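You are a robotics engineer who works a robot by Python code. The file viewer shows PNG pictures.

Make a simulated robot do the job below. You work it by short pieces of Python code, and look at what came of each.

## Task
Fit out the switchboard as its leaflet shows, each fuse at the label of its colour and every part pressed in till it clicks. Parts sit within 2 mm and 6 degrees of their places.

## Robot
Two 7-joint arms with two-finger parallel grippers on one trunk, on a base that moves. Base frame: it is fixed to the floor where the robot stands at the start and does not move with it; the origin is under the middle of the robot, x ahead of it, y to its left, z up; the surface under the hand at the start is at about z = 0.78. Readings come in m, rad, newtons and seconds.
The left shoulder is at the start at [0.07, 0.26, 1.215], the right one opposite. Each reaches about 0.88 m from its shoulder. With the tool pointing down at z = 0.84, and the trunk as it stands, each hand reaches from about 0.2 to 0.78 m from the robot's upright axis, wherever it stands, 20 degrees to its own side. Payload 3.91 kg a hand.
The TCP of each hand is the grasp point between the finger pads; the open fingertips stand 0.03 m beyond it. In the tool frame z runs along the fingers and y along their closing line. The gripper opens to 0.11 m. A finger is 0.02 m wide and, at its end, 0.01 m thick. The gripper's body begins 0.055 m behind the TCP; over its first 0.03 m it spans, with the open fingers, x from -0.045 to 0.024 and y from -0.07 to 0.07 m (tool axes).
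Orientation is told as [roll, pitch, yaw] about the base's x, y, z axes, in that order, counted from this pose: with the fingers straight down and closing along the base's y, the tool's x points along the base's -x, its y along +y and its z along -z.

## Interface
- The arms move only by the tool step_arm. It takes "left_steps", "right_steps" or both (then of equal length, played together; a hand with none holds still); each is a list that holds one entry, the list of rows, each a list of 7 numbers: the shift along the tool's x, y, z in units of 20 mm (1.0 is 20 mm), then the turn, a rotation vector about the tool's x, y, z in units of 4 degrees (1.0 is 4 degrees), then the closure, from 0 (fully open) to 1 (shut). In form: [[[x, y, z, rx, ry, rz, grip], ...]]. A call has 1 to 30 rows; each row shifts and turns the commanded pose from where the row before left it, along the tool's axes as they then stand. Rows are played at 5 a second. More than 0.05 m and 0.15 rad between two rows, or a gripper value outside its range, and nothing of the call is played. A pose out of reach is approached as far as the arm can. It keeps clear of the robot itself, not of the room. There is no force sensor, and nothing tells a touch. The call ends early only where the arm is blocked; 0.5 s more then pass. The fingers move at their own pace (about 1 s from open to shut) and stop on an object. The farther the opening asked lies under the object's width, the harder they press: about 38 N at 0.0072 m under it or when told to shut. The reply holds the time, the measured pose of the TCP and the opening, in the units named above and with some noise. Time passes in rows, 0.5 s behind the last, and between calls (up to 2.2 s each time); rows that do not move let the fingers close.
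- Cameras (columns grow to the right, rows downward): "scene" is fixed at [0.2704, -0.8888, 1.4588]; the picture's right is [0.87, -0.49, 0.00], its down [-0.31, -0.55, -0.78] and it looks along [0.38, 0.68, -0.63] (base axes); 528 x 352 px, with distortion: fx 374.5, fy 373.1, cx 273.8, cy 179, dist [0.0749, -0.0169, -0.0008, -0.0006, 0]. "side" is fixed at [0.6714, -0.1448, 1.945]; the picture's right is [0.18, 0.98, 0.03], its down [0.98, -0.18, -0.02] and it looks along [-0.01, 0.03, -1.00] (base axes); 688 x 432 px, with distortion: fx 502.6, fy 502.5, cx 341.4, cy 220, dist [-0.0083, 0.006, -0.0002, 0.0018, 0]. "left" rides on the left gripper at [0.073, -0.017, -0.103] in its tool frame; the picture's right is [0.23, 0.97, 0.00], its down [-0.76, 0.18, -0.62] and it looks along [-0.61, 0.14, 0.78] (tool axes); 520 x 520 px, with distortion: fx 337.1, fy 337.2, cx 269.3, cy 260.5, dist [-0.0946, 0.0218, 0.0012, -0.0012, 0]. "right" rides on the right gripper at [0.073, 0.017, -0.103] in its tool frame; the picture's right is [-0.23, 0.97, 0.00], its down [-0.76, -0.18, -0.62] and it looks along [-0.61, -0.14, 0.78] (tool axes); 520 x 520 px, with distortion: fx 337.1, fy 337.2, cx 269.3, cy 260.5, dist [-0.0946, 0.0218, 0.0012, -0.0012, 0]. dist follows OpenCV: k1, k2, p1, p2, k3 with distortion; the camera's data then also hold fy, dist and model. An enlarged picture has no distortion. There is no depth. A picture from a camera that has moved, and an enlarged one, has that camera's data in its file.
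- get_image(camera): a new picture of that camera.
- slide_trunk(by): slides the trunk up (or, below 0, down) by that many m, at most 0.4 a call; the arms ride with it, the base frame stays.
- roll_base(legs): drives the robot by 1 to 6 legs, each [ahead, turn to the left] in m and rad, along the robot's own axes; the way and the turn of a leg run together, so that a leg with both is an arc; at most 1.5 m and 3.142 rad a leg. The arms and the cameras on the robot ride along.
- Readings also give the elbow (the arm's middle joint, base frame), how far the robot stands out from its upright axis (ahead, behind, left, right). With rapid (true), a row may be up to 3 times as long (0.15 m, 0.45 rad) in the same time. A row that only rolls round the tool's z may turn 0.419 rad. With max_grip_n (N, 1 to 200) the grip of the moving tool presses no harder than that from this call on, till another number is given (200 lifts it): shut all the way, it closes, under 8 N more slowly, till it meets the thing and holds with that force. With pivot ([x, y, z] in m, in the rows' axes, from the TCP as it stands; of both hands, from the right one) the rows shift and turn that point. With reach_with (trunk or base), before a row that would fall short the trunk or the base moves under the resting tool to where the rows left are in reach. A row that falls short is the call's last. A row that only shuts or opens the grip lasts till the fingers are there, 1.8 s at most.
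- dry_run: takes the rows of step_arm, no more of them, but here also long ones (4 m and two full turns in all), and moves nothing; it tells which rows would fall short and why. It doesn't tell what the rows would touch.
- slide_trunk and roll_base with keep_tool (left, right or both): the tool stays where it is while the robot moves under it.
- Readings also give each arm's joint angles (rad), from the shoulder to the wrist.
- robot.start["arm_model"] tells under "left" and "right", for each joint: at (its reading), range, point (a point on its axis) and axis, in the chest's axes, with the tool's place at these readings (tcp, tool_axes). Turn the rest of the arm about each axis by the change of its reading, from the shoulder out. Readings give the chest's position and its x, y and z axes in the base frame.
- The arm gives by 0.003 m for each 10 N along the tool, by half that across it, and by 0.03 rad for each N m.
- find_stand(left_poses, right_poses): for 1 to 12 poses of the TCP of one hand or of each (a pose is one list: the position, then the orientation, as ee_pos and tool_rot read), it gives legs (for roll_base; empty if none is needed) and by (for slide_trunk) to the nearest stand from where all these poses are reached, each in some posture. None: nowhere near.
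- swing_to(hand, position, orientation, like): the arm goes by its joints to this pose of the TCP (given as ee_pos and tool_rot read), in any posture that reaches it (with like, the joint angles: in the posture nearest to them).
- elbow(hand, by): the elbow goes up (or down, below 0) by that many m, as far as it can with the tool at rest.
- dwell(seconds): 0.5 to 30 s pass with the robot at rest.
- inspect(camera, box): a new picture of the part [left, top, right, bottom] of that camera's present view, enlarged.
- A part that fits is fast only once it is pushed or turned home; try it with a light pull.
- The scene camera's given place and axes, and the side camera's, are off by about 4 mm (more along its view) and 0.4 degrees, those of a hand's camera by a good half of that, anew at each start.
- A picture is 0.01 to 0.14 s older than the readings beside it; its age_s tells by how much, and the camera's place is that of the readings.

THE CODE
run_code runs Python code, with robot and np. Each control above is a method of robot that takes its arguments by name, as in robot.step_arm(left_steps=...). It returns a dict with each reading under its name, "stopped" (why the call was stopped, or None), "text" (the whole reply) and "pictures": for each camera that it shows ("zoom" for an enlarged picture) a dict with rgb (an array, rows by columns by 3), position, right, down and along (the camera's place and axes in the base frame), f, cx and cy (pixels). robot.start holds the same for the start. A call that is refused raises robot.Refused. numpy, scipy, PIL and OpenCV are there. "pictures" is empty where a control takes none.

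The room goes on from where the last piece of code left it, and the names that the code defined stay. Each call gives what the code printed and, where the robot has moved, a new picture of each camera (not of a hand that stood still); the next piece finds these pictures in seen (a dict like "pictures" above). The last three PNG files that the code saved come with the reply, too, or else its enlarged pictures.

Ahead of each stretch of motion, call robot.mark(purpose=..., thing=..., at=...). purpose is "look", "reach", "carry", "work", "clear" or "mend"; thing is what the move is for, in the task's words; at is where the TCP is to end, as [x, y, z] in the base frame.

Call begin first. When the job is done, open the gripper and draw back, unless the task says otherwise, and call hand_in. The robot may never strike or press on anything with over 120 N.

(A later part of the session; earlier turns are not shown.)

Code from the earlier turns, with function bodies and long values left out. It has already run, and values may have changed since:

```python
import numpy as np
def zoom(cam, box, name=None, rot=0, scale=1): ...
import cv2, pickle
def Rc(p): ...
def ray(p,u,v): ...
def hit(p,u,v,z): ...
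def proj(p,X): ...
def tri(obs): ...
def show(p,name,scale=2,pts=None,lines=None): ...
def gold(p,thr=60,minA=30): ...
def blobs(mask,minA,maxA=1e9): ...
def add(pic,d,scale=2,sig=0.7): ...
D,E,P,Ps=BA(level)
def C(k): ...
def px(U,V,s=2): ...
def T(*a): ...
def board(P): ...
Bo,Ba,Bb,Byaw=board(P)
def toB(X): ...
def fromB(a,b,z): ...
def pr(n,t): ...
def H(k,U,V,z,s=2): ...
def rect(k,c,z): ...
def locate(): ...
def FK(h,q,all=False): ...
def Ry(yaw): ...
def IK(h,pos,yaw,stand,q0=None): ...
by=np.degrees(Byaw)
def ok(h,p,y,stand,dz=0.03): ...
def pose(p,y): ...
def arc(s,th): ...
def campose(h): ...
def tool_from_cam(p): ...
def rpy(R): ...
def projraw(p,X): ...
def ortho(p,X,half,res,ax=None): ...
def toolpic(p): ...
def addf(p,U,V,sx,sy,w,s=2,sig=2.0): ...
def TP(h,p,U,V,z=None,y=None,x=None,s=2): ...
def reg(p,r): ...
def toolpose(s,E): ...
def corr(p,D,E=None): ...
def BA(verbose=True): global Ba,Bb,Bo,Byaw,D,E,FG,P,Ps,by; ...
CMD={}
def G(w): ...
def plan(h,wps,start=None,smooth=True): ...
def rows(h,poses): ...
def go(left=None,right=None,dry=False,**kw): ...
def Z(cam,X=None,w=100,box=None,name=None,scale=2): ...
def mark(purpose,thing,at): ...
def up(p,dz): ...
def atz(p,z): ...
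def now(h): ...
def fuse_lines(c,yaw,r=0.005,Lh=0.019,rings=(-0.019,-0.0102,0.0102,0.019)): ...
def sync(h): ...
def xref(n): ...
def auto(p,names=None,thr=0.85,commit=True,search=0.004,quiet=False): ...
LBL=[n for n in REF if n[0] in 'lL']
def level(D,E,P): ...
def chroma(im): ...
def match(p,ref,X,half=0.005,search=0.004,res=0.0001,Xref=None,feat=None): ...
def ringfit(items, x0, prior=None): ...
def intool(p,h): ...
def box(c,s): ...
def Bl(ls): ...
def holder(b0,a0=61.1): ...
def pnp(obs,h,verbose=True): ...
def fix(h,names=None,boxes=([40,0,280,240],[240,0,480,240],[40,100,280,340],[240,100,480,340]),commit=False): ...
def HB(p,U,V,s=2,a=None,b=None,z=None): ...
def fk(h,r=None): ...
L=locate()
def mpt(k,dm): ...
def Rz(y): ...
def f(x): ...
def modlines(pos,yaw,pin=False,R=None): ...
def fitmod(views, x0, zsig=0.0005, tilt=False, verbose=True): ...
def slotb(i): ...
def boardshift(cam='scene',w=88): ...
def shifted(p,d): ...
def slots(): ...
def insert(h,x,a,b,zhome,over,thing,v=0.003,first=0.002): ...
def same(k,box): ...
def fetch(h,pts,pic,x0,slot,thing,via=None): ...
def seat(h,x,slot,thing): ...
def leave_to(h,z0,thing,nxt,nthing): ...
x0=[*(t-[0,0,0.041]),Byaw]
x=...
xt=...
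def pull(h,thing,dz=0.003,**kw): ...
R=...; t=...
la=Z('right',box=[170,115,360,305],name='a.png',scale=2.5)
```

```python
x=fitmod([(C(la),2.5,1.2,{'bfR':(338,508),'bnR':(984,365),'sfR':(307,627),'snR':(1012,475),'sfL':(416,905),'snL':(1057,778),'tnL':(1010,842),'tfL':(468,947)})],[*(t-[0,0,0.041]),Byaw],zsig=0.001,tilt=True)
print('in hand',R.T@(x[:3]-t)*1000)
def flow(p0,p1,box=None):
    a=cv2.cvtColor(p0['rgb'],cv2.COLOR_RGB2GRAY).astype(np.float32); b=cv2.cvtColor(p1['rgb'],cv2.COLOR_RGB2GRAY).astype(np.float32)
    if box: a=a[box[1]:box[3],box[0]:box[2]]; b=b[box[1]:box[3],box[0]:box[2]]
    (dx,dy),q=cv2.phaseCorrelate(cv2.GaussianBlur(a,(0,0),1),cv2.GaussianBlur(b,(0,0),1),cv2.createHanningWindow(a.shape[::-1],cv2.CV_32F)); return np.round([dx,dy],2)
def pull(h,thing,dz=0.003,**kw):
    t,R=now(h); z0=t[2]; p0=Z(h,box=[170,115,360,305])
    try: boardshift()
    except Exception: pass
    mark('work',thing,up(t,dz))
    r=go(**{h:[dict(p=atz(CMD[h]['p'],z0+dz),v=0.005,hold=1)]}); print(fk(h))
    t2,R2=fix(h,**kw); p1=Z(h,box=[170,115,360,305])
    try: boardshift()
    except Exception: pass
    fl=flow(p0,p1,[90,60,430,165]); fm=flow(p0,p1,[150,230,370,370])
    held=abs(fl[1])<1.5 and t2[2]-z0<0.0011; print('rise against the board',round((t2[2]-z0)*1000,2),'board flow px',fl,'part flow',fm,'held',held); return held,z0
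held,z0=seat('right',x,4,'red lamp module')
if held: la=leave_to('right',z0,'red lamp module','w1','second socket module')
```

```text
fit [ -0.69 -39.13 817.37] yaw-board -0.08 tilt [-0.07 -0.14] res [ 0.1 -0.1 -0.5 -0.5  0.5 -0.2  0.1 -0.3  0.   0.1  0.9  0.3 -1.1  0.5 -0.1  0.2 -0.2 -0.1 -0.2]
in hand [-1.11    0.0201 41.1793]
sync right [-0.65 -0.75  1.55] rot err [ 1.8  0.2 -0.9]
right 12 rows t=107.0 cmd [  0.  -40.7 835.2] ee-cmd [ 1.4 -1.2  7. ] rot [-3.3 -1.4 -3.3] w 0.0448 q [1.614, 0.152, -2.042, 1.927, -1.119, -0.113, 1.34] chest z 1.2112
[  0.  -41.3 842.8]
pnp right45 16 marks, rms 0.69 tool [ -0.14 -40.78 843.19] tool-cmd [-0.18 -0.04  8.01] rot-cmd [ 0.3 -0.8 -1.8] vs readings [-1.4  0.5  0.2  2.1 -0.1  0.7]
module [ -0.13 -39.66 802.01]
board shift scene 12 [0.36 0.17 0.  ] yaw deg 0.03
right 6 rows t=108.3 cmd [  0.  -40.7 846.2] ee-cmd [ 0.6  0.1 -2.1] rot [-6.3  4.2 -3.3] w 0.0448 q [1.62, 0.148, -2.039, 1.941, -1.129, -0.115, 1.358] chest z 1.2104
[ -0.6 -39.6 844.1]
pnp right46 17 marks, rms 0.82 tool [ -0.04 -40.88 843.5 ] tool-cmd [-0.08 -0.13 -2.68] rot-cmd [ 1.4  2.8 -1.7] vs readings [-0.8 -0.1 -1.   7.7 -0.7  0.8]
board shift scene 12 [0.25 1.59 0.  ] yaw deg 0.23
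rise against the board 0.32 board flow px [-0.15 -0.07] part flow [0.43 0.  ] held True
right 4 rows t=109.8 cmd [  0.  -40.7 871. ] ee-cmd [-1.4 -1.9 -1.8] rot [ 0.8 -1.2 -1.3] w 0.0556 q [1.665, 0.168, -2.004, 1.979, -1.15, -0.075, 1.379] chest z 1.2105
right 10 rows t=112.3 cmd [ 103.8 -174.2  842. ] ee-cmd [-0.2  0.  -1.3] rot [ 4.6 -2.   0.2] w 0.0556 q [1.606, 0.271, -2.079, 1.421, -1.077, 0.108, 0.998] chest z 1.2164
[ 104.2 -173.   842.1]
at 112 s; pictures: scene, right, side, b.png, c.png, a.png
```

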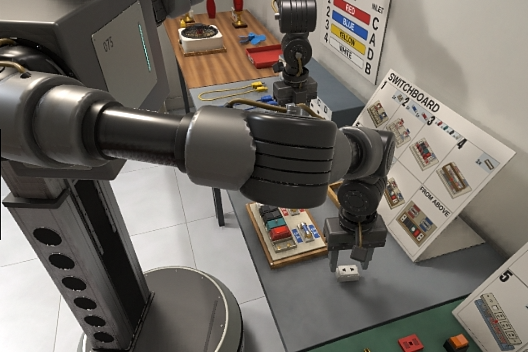

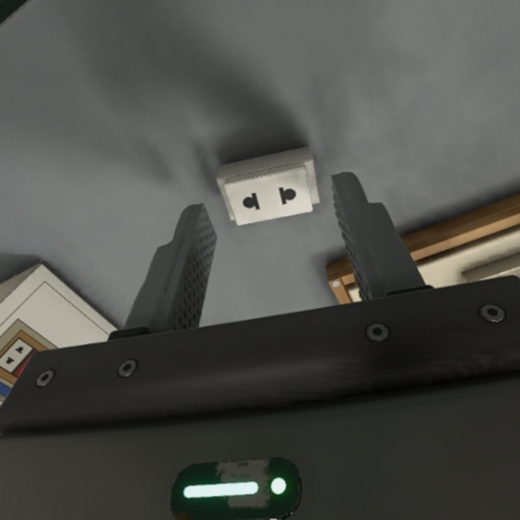

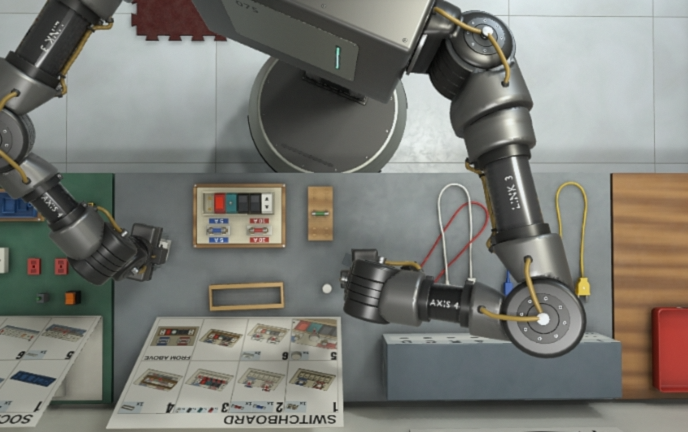

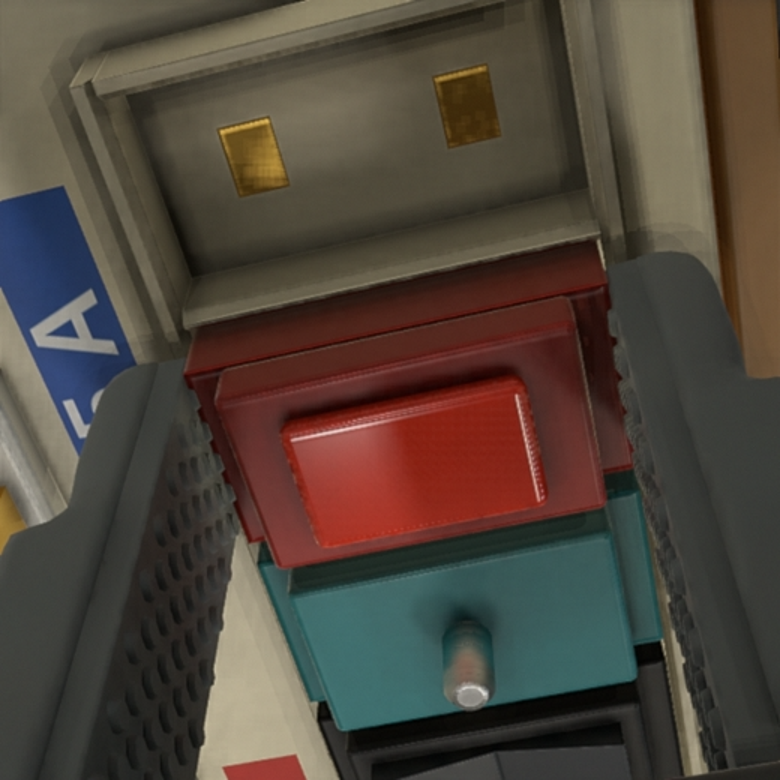

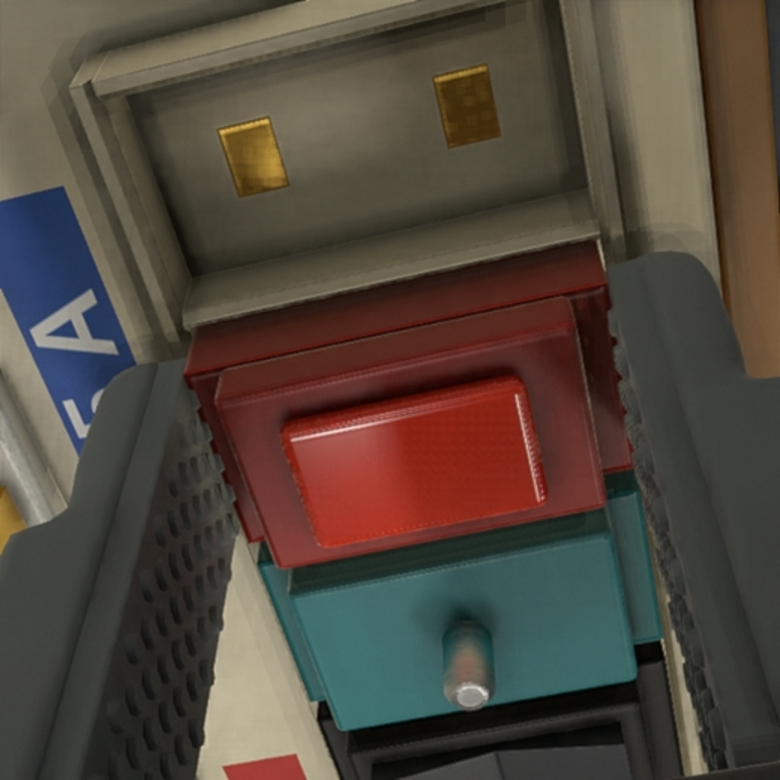

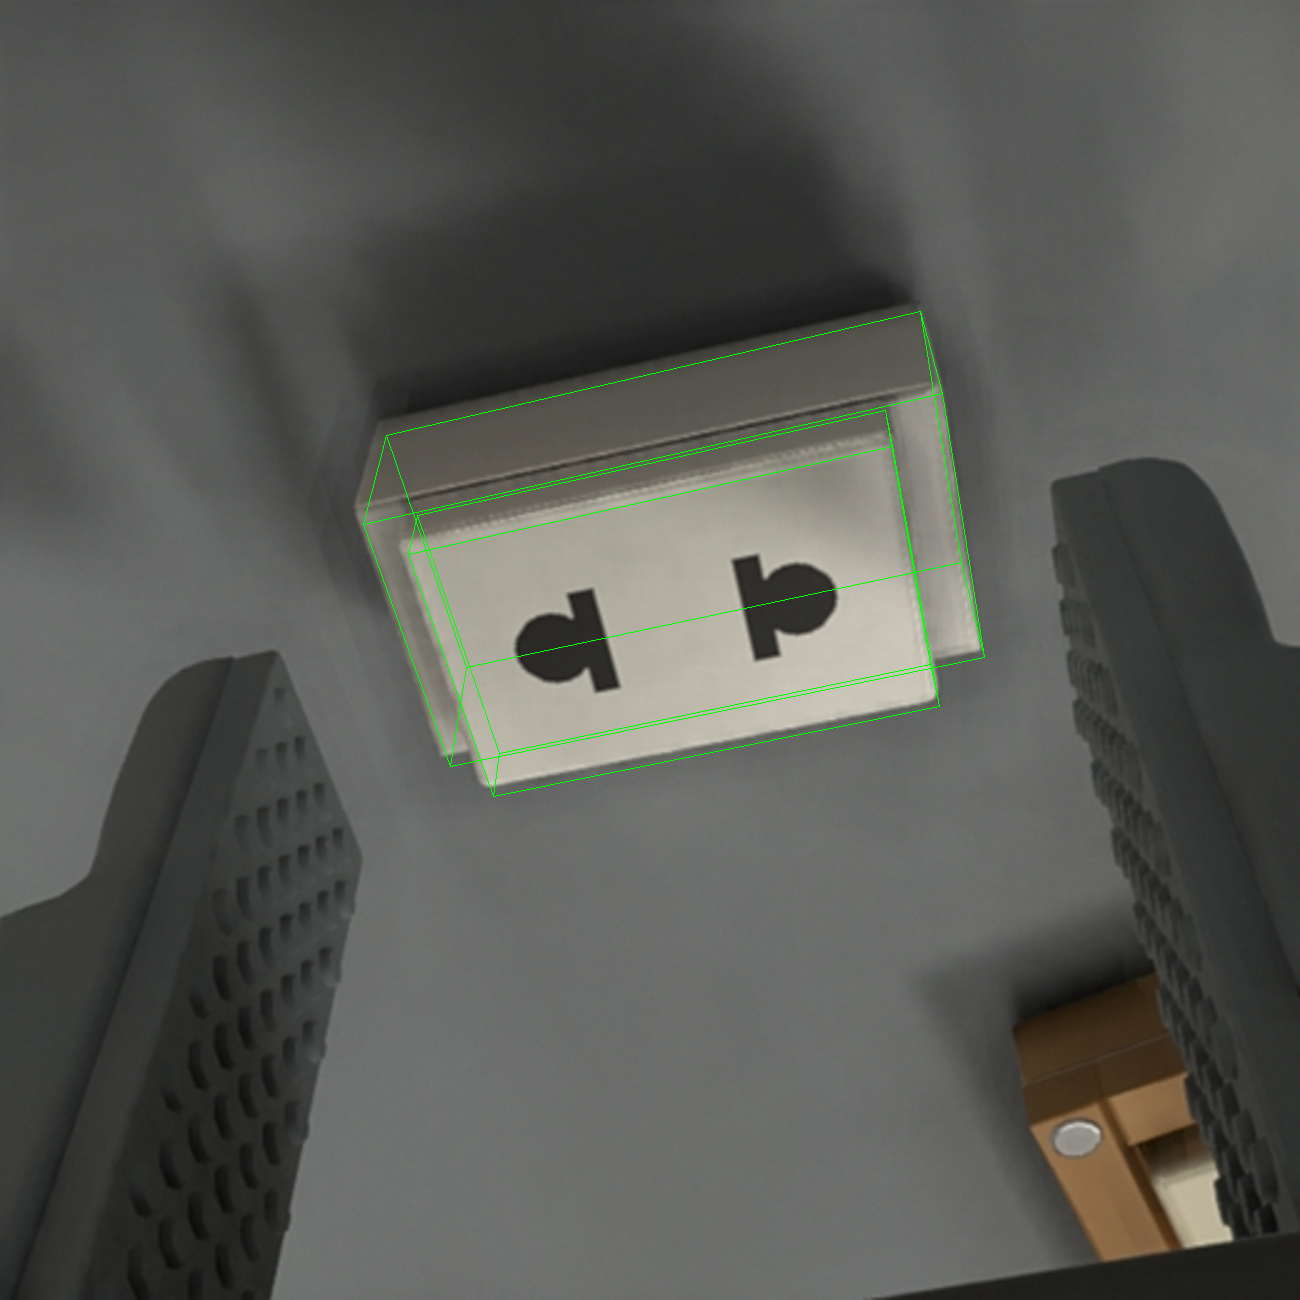

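```python
t,R=fetch('right',{'bfR':(381,422),'bnR':(917,302),'sfR':(356,509),'snR':(937,384),'snL':(980,648),'sfL':(444,756),'tfL':(485,787),'tnL':(937,697)},la,[*atz(L['w1'][0],0.7817),np.radians(L['w1'][1])],5,'second socket module')
la=Z('right',box=[170,115,360,305],name='a.png',scale=2.5)
sa=Z('scene',fromB(0,slotb(5),818),w=50,name='c.png',scale=2)
```

```text
fit [ 103.77 -175.3   781.81] yaw-board -13.46 tilt [] res [-0.1  0.1  0.2 -0.2  0.1  0.5  0.5 -0.3 -0.1  0.1 -0.2 -0.   0.4 -0.3 -0.8  0.1  0.1]
sync right [ 0.07  0.61 -0.82] rot err [ 5.  -2.3  0.1]
right 6 rows t=114.5 cmd [ 103.8 -175.3  822.8] ee-cmd [ 0.9 -0.3 -0.7] rot [ 4.9  1.1 -0.9] w 0.0448 q [1.569, 0.262, -2.087, 1.379, -1.058, 0.098, 0.981] chest z 1.2164
[ 105.1 -174.7  823.6]
right 14 rows t=117.5 cmd [ -0.  -65.9 857. ] ee-cmd [ 1.8  0.9 -0.8] rot [-0.6  2.1  4.2] w 0.0448 q [1.62, 0.225, -2.016, 1.95, -1.148, -0.11, 1.29] chest z 1.2166
[ -0.  -65.8 856.5]
pnp right50 14 marks, rms 0.6 tool [  0.32 -65.   858.22] tool-cmd [0.32 0.93 1.22] rot-cmd [1.9 1.  2.2] vs readings [-1.2  0.6  0.9  0.5 -0.3 -0.8]
at 118 s; pictures: scene, right, side, a.png, c.png
```

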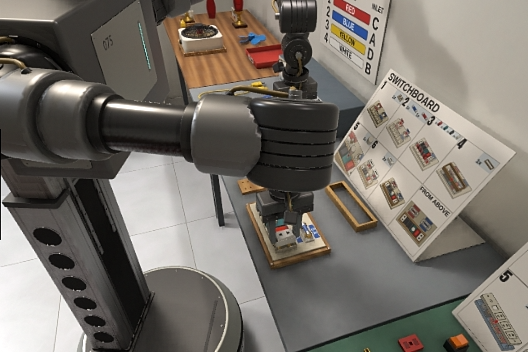

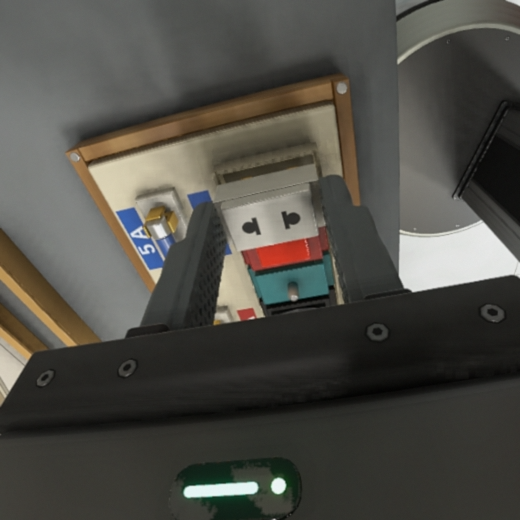

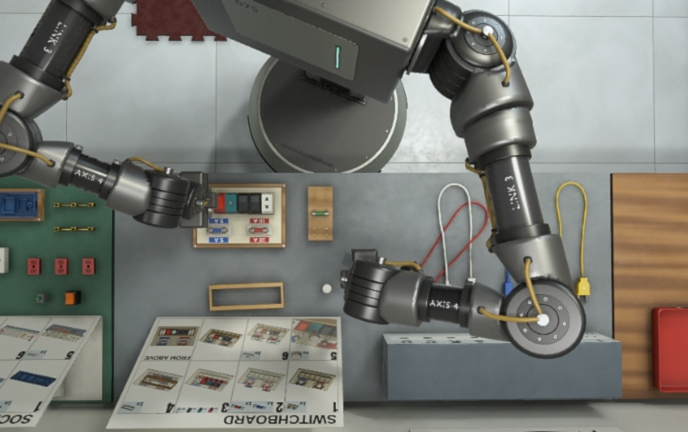

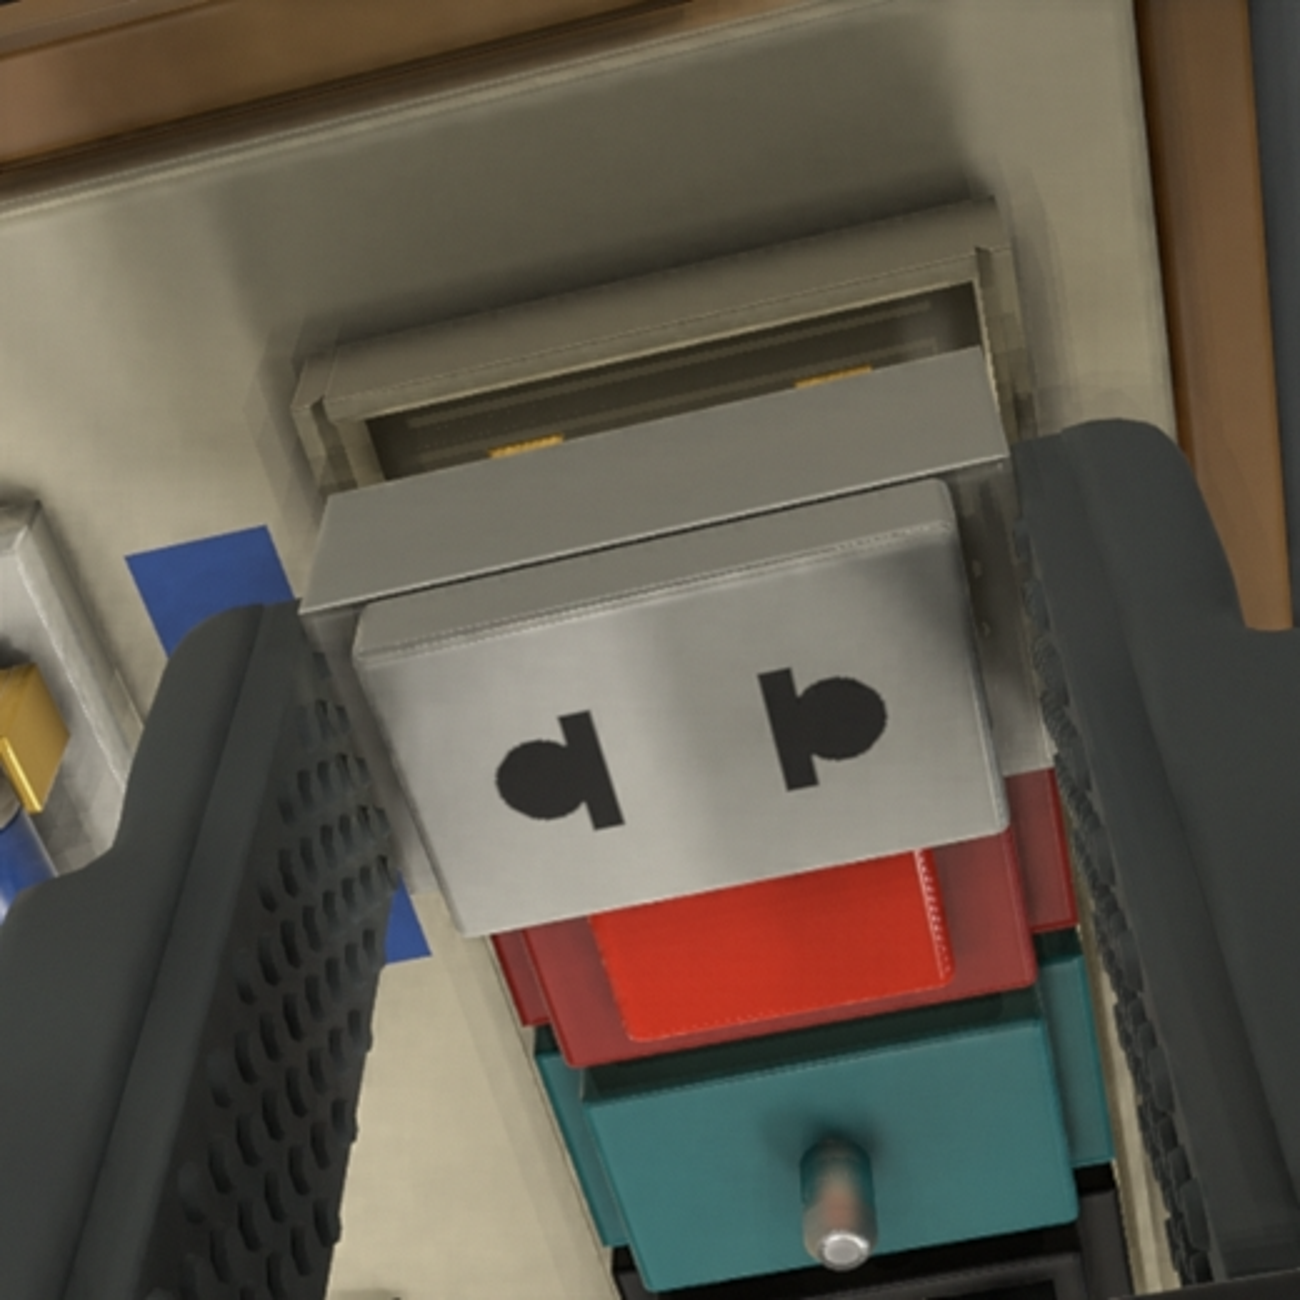

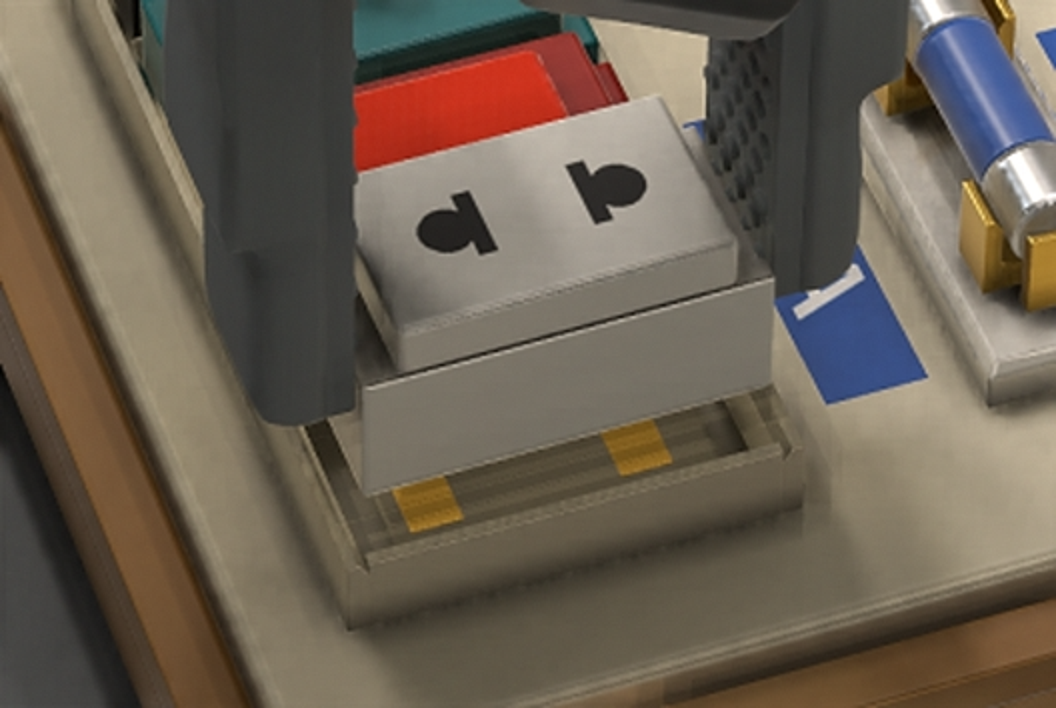

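```python
d=boardshift()
vh=(C(la),2.5,1.2,{'bfR':(331,493),'bnR':(981,346),'sfR':(300,612),'snR':(1010,456),'sfL':(411,896),'snL':(1055,768),'tnL':(1008,829),'tfL':(465,937)})
vs=(shifted(sa,d),2,1.2,{'bnR':(368,497),'bfR':(772,386),'snR':(363,386),'sfR':(773,280),'tfL':(661,96)})
x1=fitmod([vh],[*(t-[0,0,0.041]),Byaw],zsig=0.001,tilt=True); x=fitmod([vh,vs],[*(t-[0,0,0.041]),Byaw],zsig=0.001,tilt=True)
print('in hand',R.T@(x[:3]-t)*1000)
print('leaflet edge',toB(H('side_frame',620,656,.781)),toB(H('side_frame',620,679,.785)))
if np.linalg.norm(x1[:2]-x[:2])<0.0006:
    held,z0=seat('right',x,5,'second socket module')
p=Z('side',box=[195,262,310,334],name='a.png')
```

```text
board shift scene 9 [-0.35  0.22  0.  ] yaw deg 0.13
fit [  0.22 -65.18 817.52] yaw-board 0.2 tilt [-0.06 -0.16] res [ 0.2  0.4 -0.3  0.2  0.4  0.2  0.1  0.2 -0.1 -0.4  1.3 -0.9 -0.8  0.4 -0.8 -0.1  0.3 -0.1 -0.3]
fit [  0.33 -65.2  817.28] yaw-board 0.23 tilt [-0.07 -0.03] res [-0.2 -0.1 -1.  -0.2 -0.2 -0.4 -0.8 -0.2 -0.6 -1.1  0.5 -1.4 -1.8 -0.2 -1.5 -0.8 -2.4 -1.2 -1.9 -1.1 -0.8  0.2 -0.7 -1.7 -1.9 -0.9  0.1 -0.1 -0. ]
in hand [ 0.2726 -0.0648 40.9328]
leaflet edge [259.2442  15.0776 781.    ] [262.9604  15.7442 785.    ]
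sync right [0.32 0.93 1.22] rot err [1.9 1.  2.2]
right 12 rows t=120.0 cmd [ -0.  -65.7 834.9] ee-cmd [ 1.4 -1.   8. ] rot [ 4.1  0.2 -0.7] w 0.0448 q [1.585, 0.227, -2.026, 1.92, -1.136, -0.134, 1.267] chest z 1.2179
[ -0.1 -66.4 842.9]
pnp right51 6 marks, rms 0.4 tool [ -0.04 -66.15 843.01] tool-cmd [-0.03 -0.42  8.07] rot-cmd [ 3.8  0.  -1. ] vs readings [-0.7  1.2  0.   0.2 -0.   0.3]
module [ -0.   -66.27 802.07]
board shift scene 9 [-0.34  0.05  0.  ] yaw deg 0.13
right 6 rows t=121.4 cmd [ -0.  -65.7 846. ] ee-cmd [-0.1 -1.  -2. ] rot [-3.4  3.7 -2.7] w 0.0448 q [1.588, 0.225, -2.025, 1.927, -1.145, -0.133, 1.278] chest z 1.2184
[  0.3 -66.9 844.2]
pnp right52 6 marks, rms 0.86 tool [ -0.12 -65.95 843.49] tool-cmd [-0.11 -0.22 -2.51] rot-cmd [-2.   3.2 -2.2] vs readings [-0.1  0.  -0.5  0.5 -0.   0.2]
board shift scene 9 [0.01 0.26 0.  ] yaw deg 0.24
rise against the board 0.49 board flow px [0.12 0.08] part flow [0.51 0.01] held True
at 121 s; pictures: scene, right, side, b.png, c.png, a.png
```

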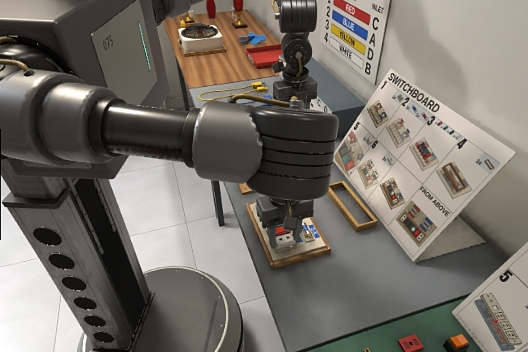

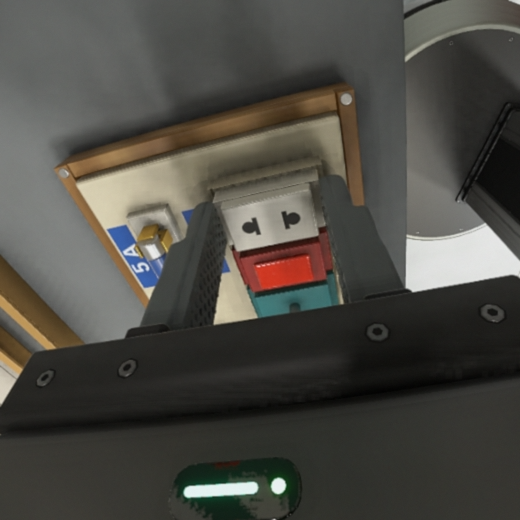

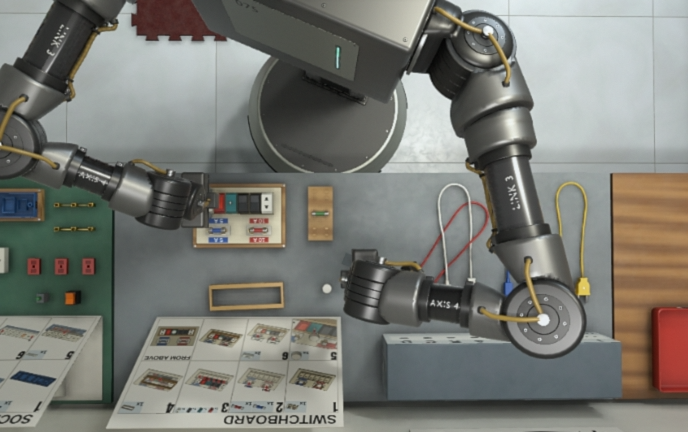

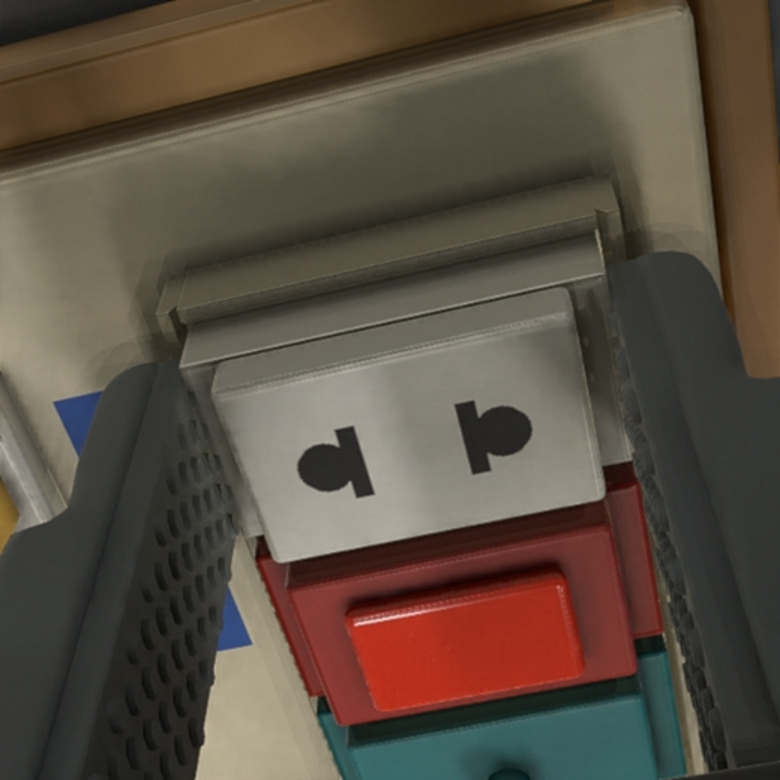

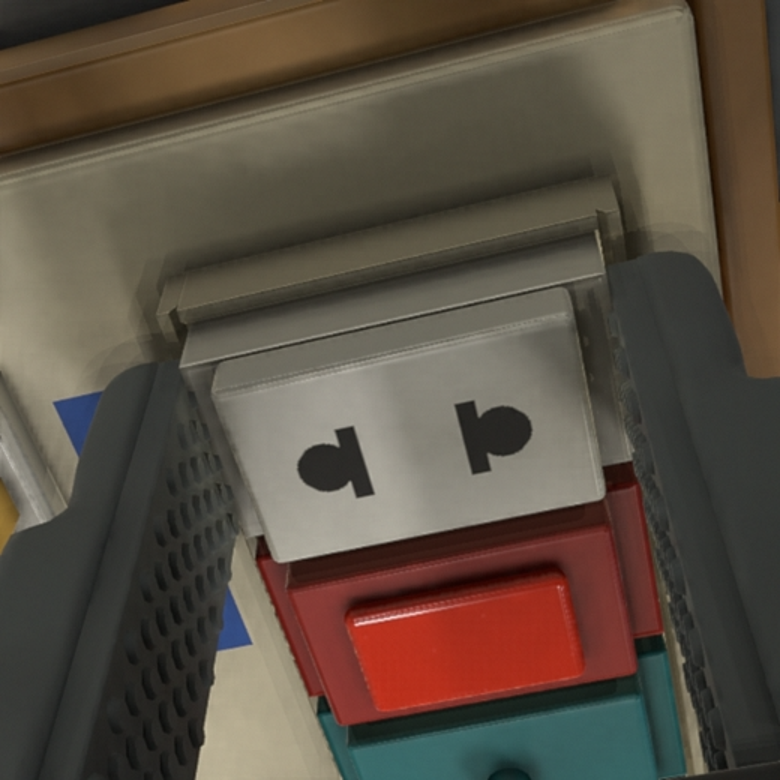

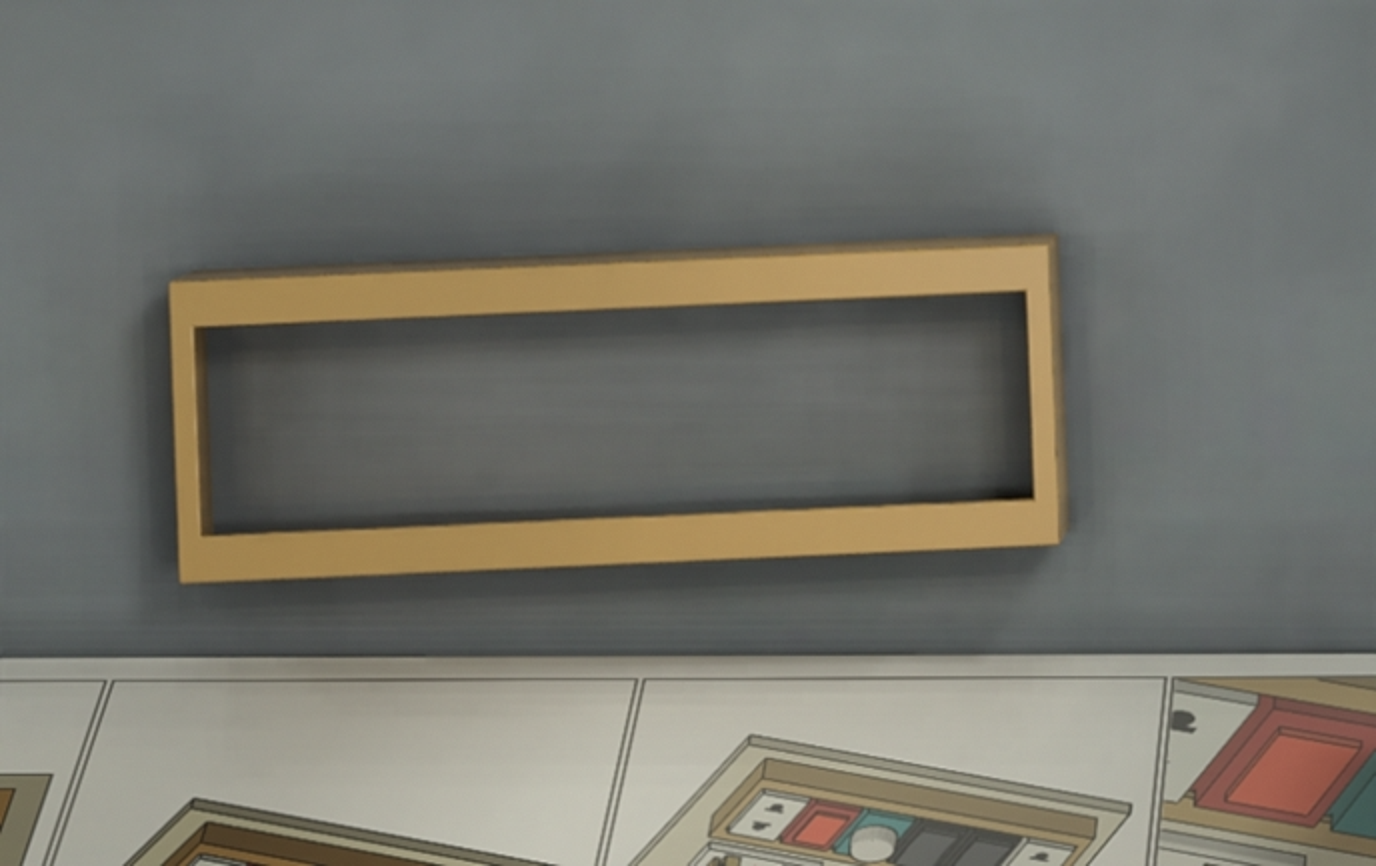

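```python
c=CMD['right']['p'].copy()
mark('clear','second socket module',atz(c,0.872))
go(right=[dict(p=atz(c,z0),n=1,stop=True),dict(g=G(0.056),hold=1),dict(p=atz(c,0.871),v=0.015)])
FRM=atz(L['frame'][0],0.8205); yf=L['frame'][1]-90
wr=[dict(p=fromB(12,-90,895)),dict(p=fromB(100,-290,950),v=0.03)]
wl=[dict(p=atz(FRM,0.875)+Bb*0.012-Ba*0.004,yaw=yf,g=G(0.067),v=0.03),dict(p=atz(FRM,0.856),v=0.02),dict(p=atz(FRM,0.839),v=0.01)]
r=go(left=wl,right=wr,dry=True)
if 'every row is in reach' in r['text']:
    mark('reach','frame',FRM)
    r=go(left=wl,right=wr); print(fk('left'))
    def framelines(pos,yaw,R=None):
        ls=box([0,0,0.0104],[0.0567,0.1658,0.0208])+box([0,0,0.0208],[0.0393,0.157,0])[:1]
        R=Rz(np.radians(yaw)) if R is None else R
        return [pos+l@R.T for l in ls]
    la=Z('left',box=[110,0,440,330]); show(la,'a.png',2.5,lines=[proj(C(la),l) for l in framelines(atz(FRM,0.780),L['frame'][1])])
    sb=Z('scene',fromB(20,0,815),w=88,name='c.png',scale=2.5)
```

```text
right 4 rows t=122.8 cmd [ -0.  -65.7 871. ] ee-cmd [-1.2 -0.6 -2. ] rot [ 2.2  0.6 -0.7] w 0.0558 q [1.634, 0.239, -1.991, 1.974, -1.171, -0.098, 1.309] chest z 1.2185
15 rows: every row is in reach
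left 15 rows t=126.3 cmd [210.1  17.4 839. ] ee-cmd [ 1.1  0.2 -0.3] rot [-2.1 -0.7  1. ] w 0.0668 q [1.562, -0.045, -2.089, 1.077, -1.1, 0.227, 1.614] chest z 1.218
right 15 rows t=126.3 cmd [ 100. -290.  950.] ee-cmd [ 1.5 -0.9 -3.4] rot [ 2.3  1.6 -0.7] w 0.0558 q [1.812, 0.438, -2.114, 1.349, -1.185, 0.307, 0.52] chest z 1.218
[210.8  18.3 838.8]
at 126 s; pictures: scene, right, left, side, a.png, c.png
```

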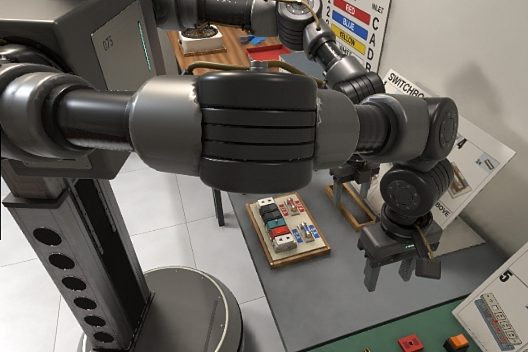

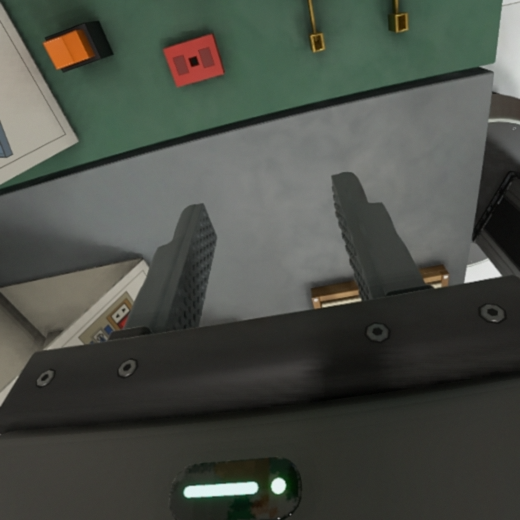

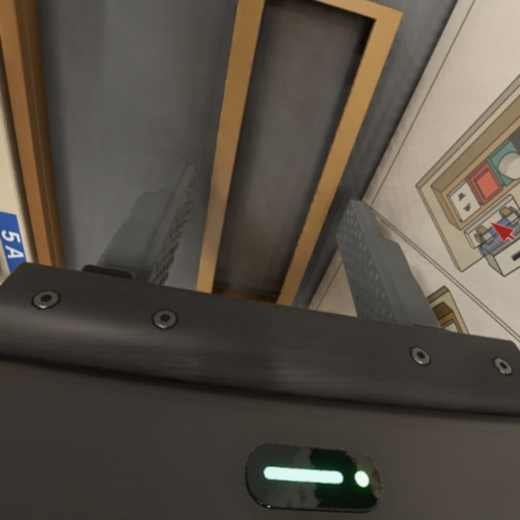

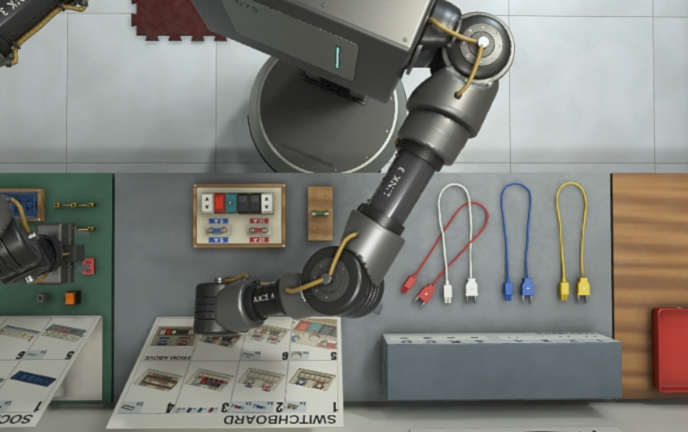

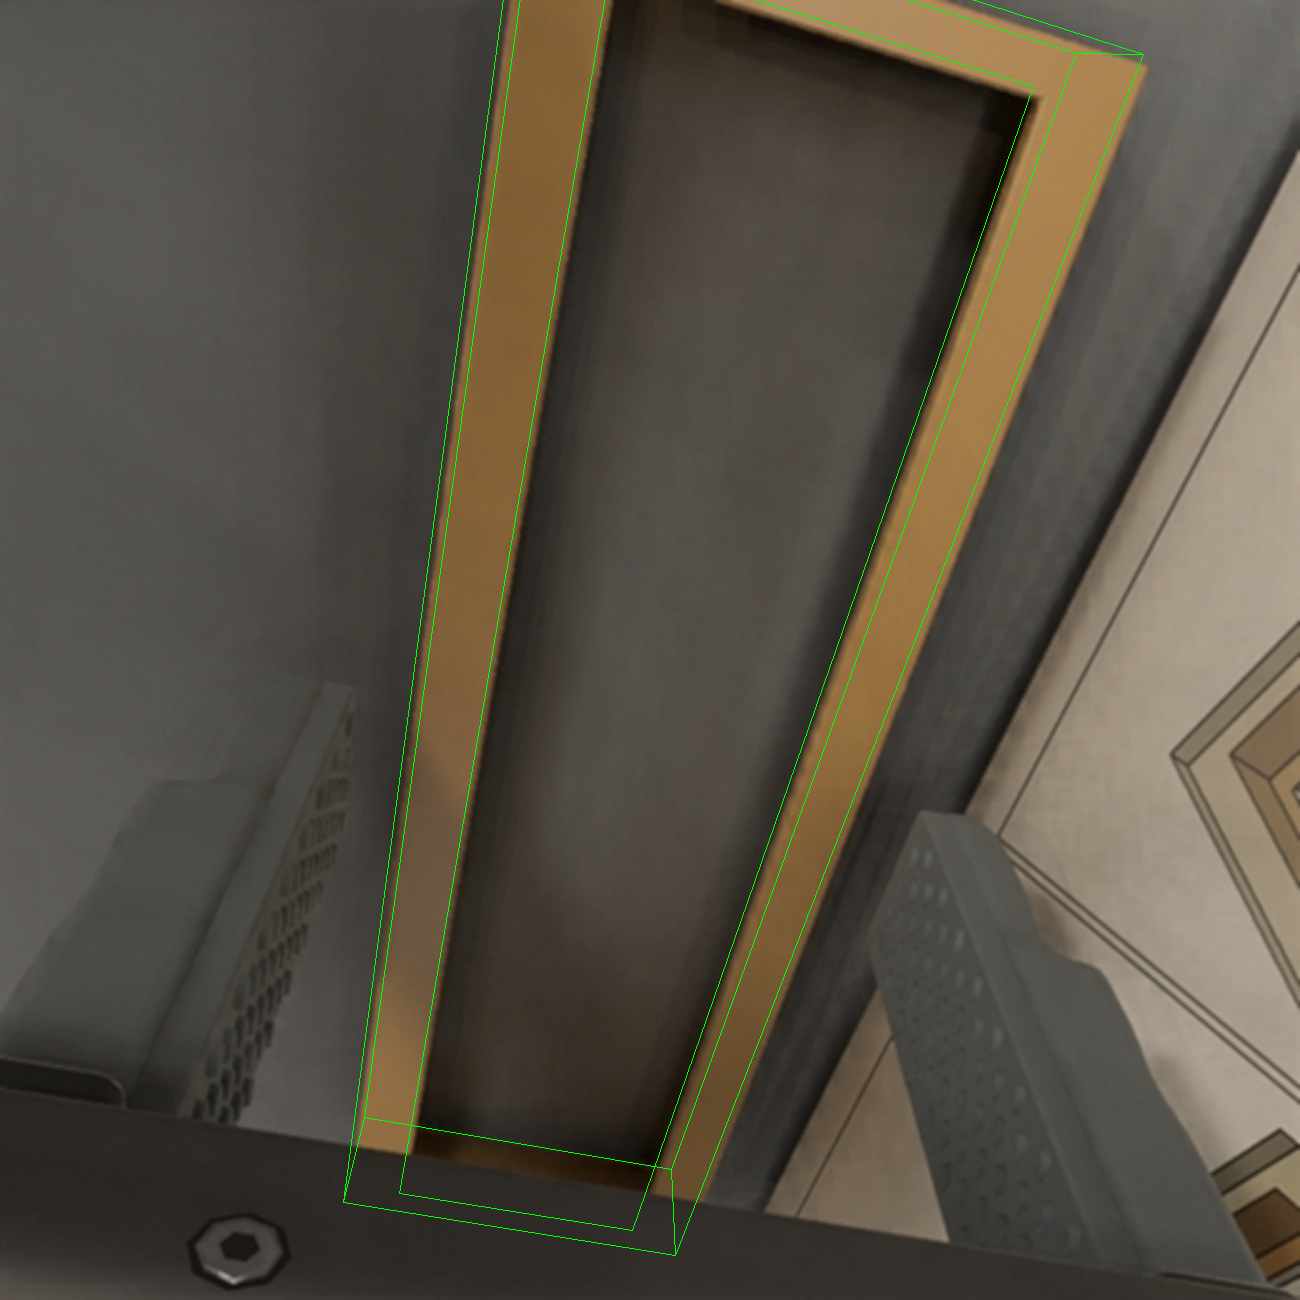

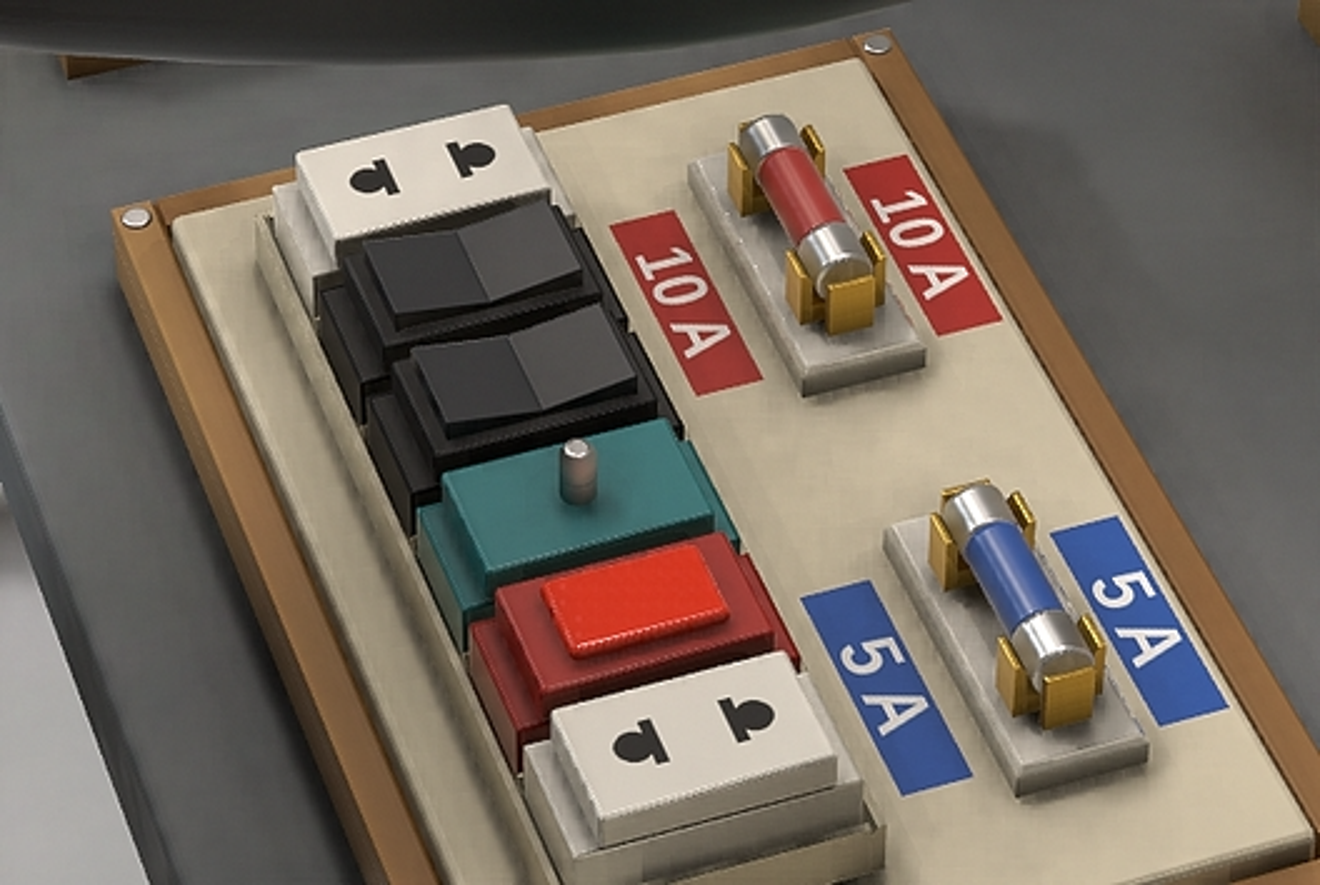

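```python
d=boardshift(); ds=None
ps=Z('side',box=[183,178,298,250]); ob=auto(ps,LBL,commit=False,thr=0.93,quiet=True)
ds=np.mean([toB(hit(C(ps),u,v,P[n][2]))-toB(P[n]) for n,_,u,v,_ in ob],0); print(ds)
ls=[]
for i in range(6): ls+=modlines(fromB(0,slotb(i),802),by)[1:2]+modlines(fromB(0,slotb(i),802),by)[7:8]
q=Z('scene',fromB(0,25,820),w=50); q['rgb']=(255*(q['rgb']/255.)**0.55).astype(np.uint8)
show(q,'a.png',2.5,lines=[proj(shifted(q,d),l) for l in ls]); show(ps,'b.png',2,lines=[proj(shifted(ps,ds),l) for l in ls])
```

```text
board shift scene 28 [-0.41 -0.27  0.  ] yaw deg 0.03
[-0.3851 -0.1257  0.    ]
at 126 s; pictures: a.png, b.png
```

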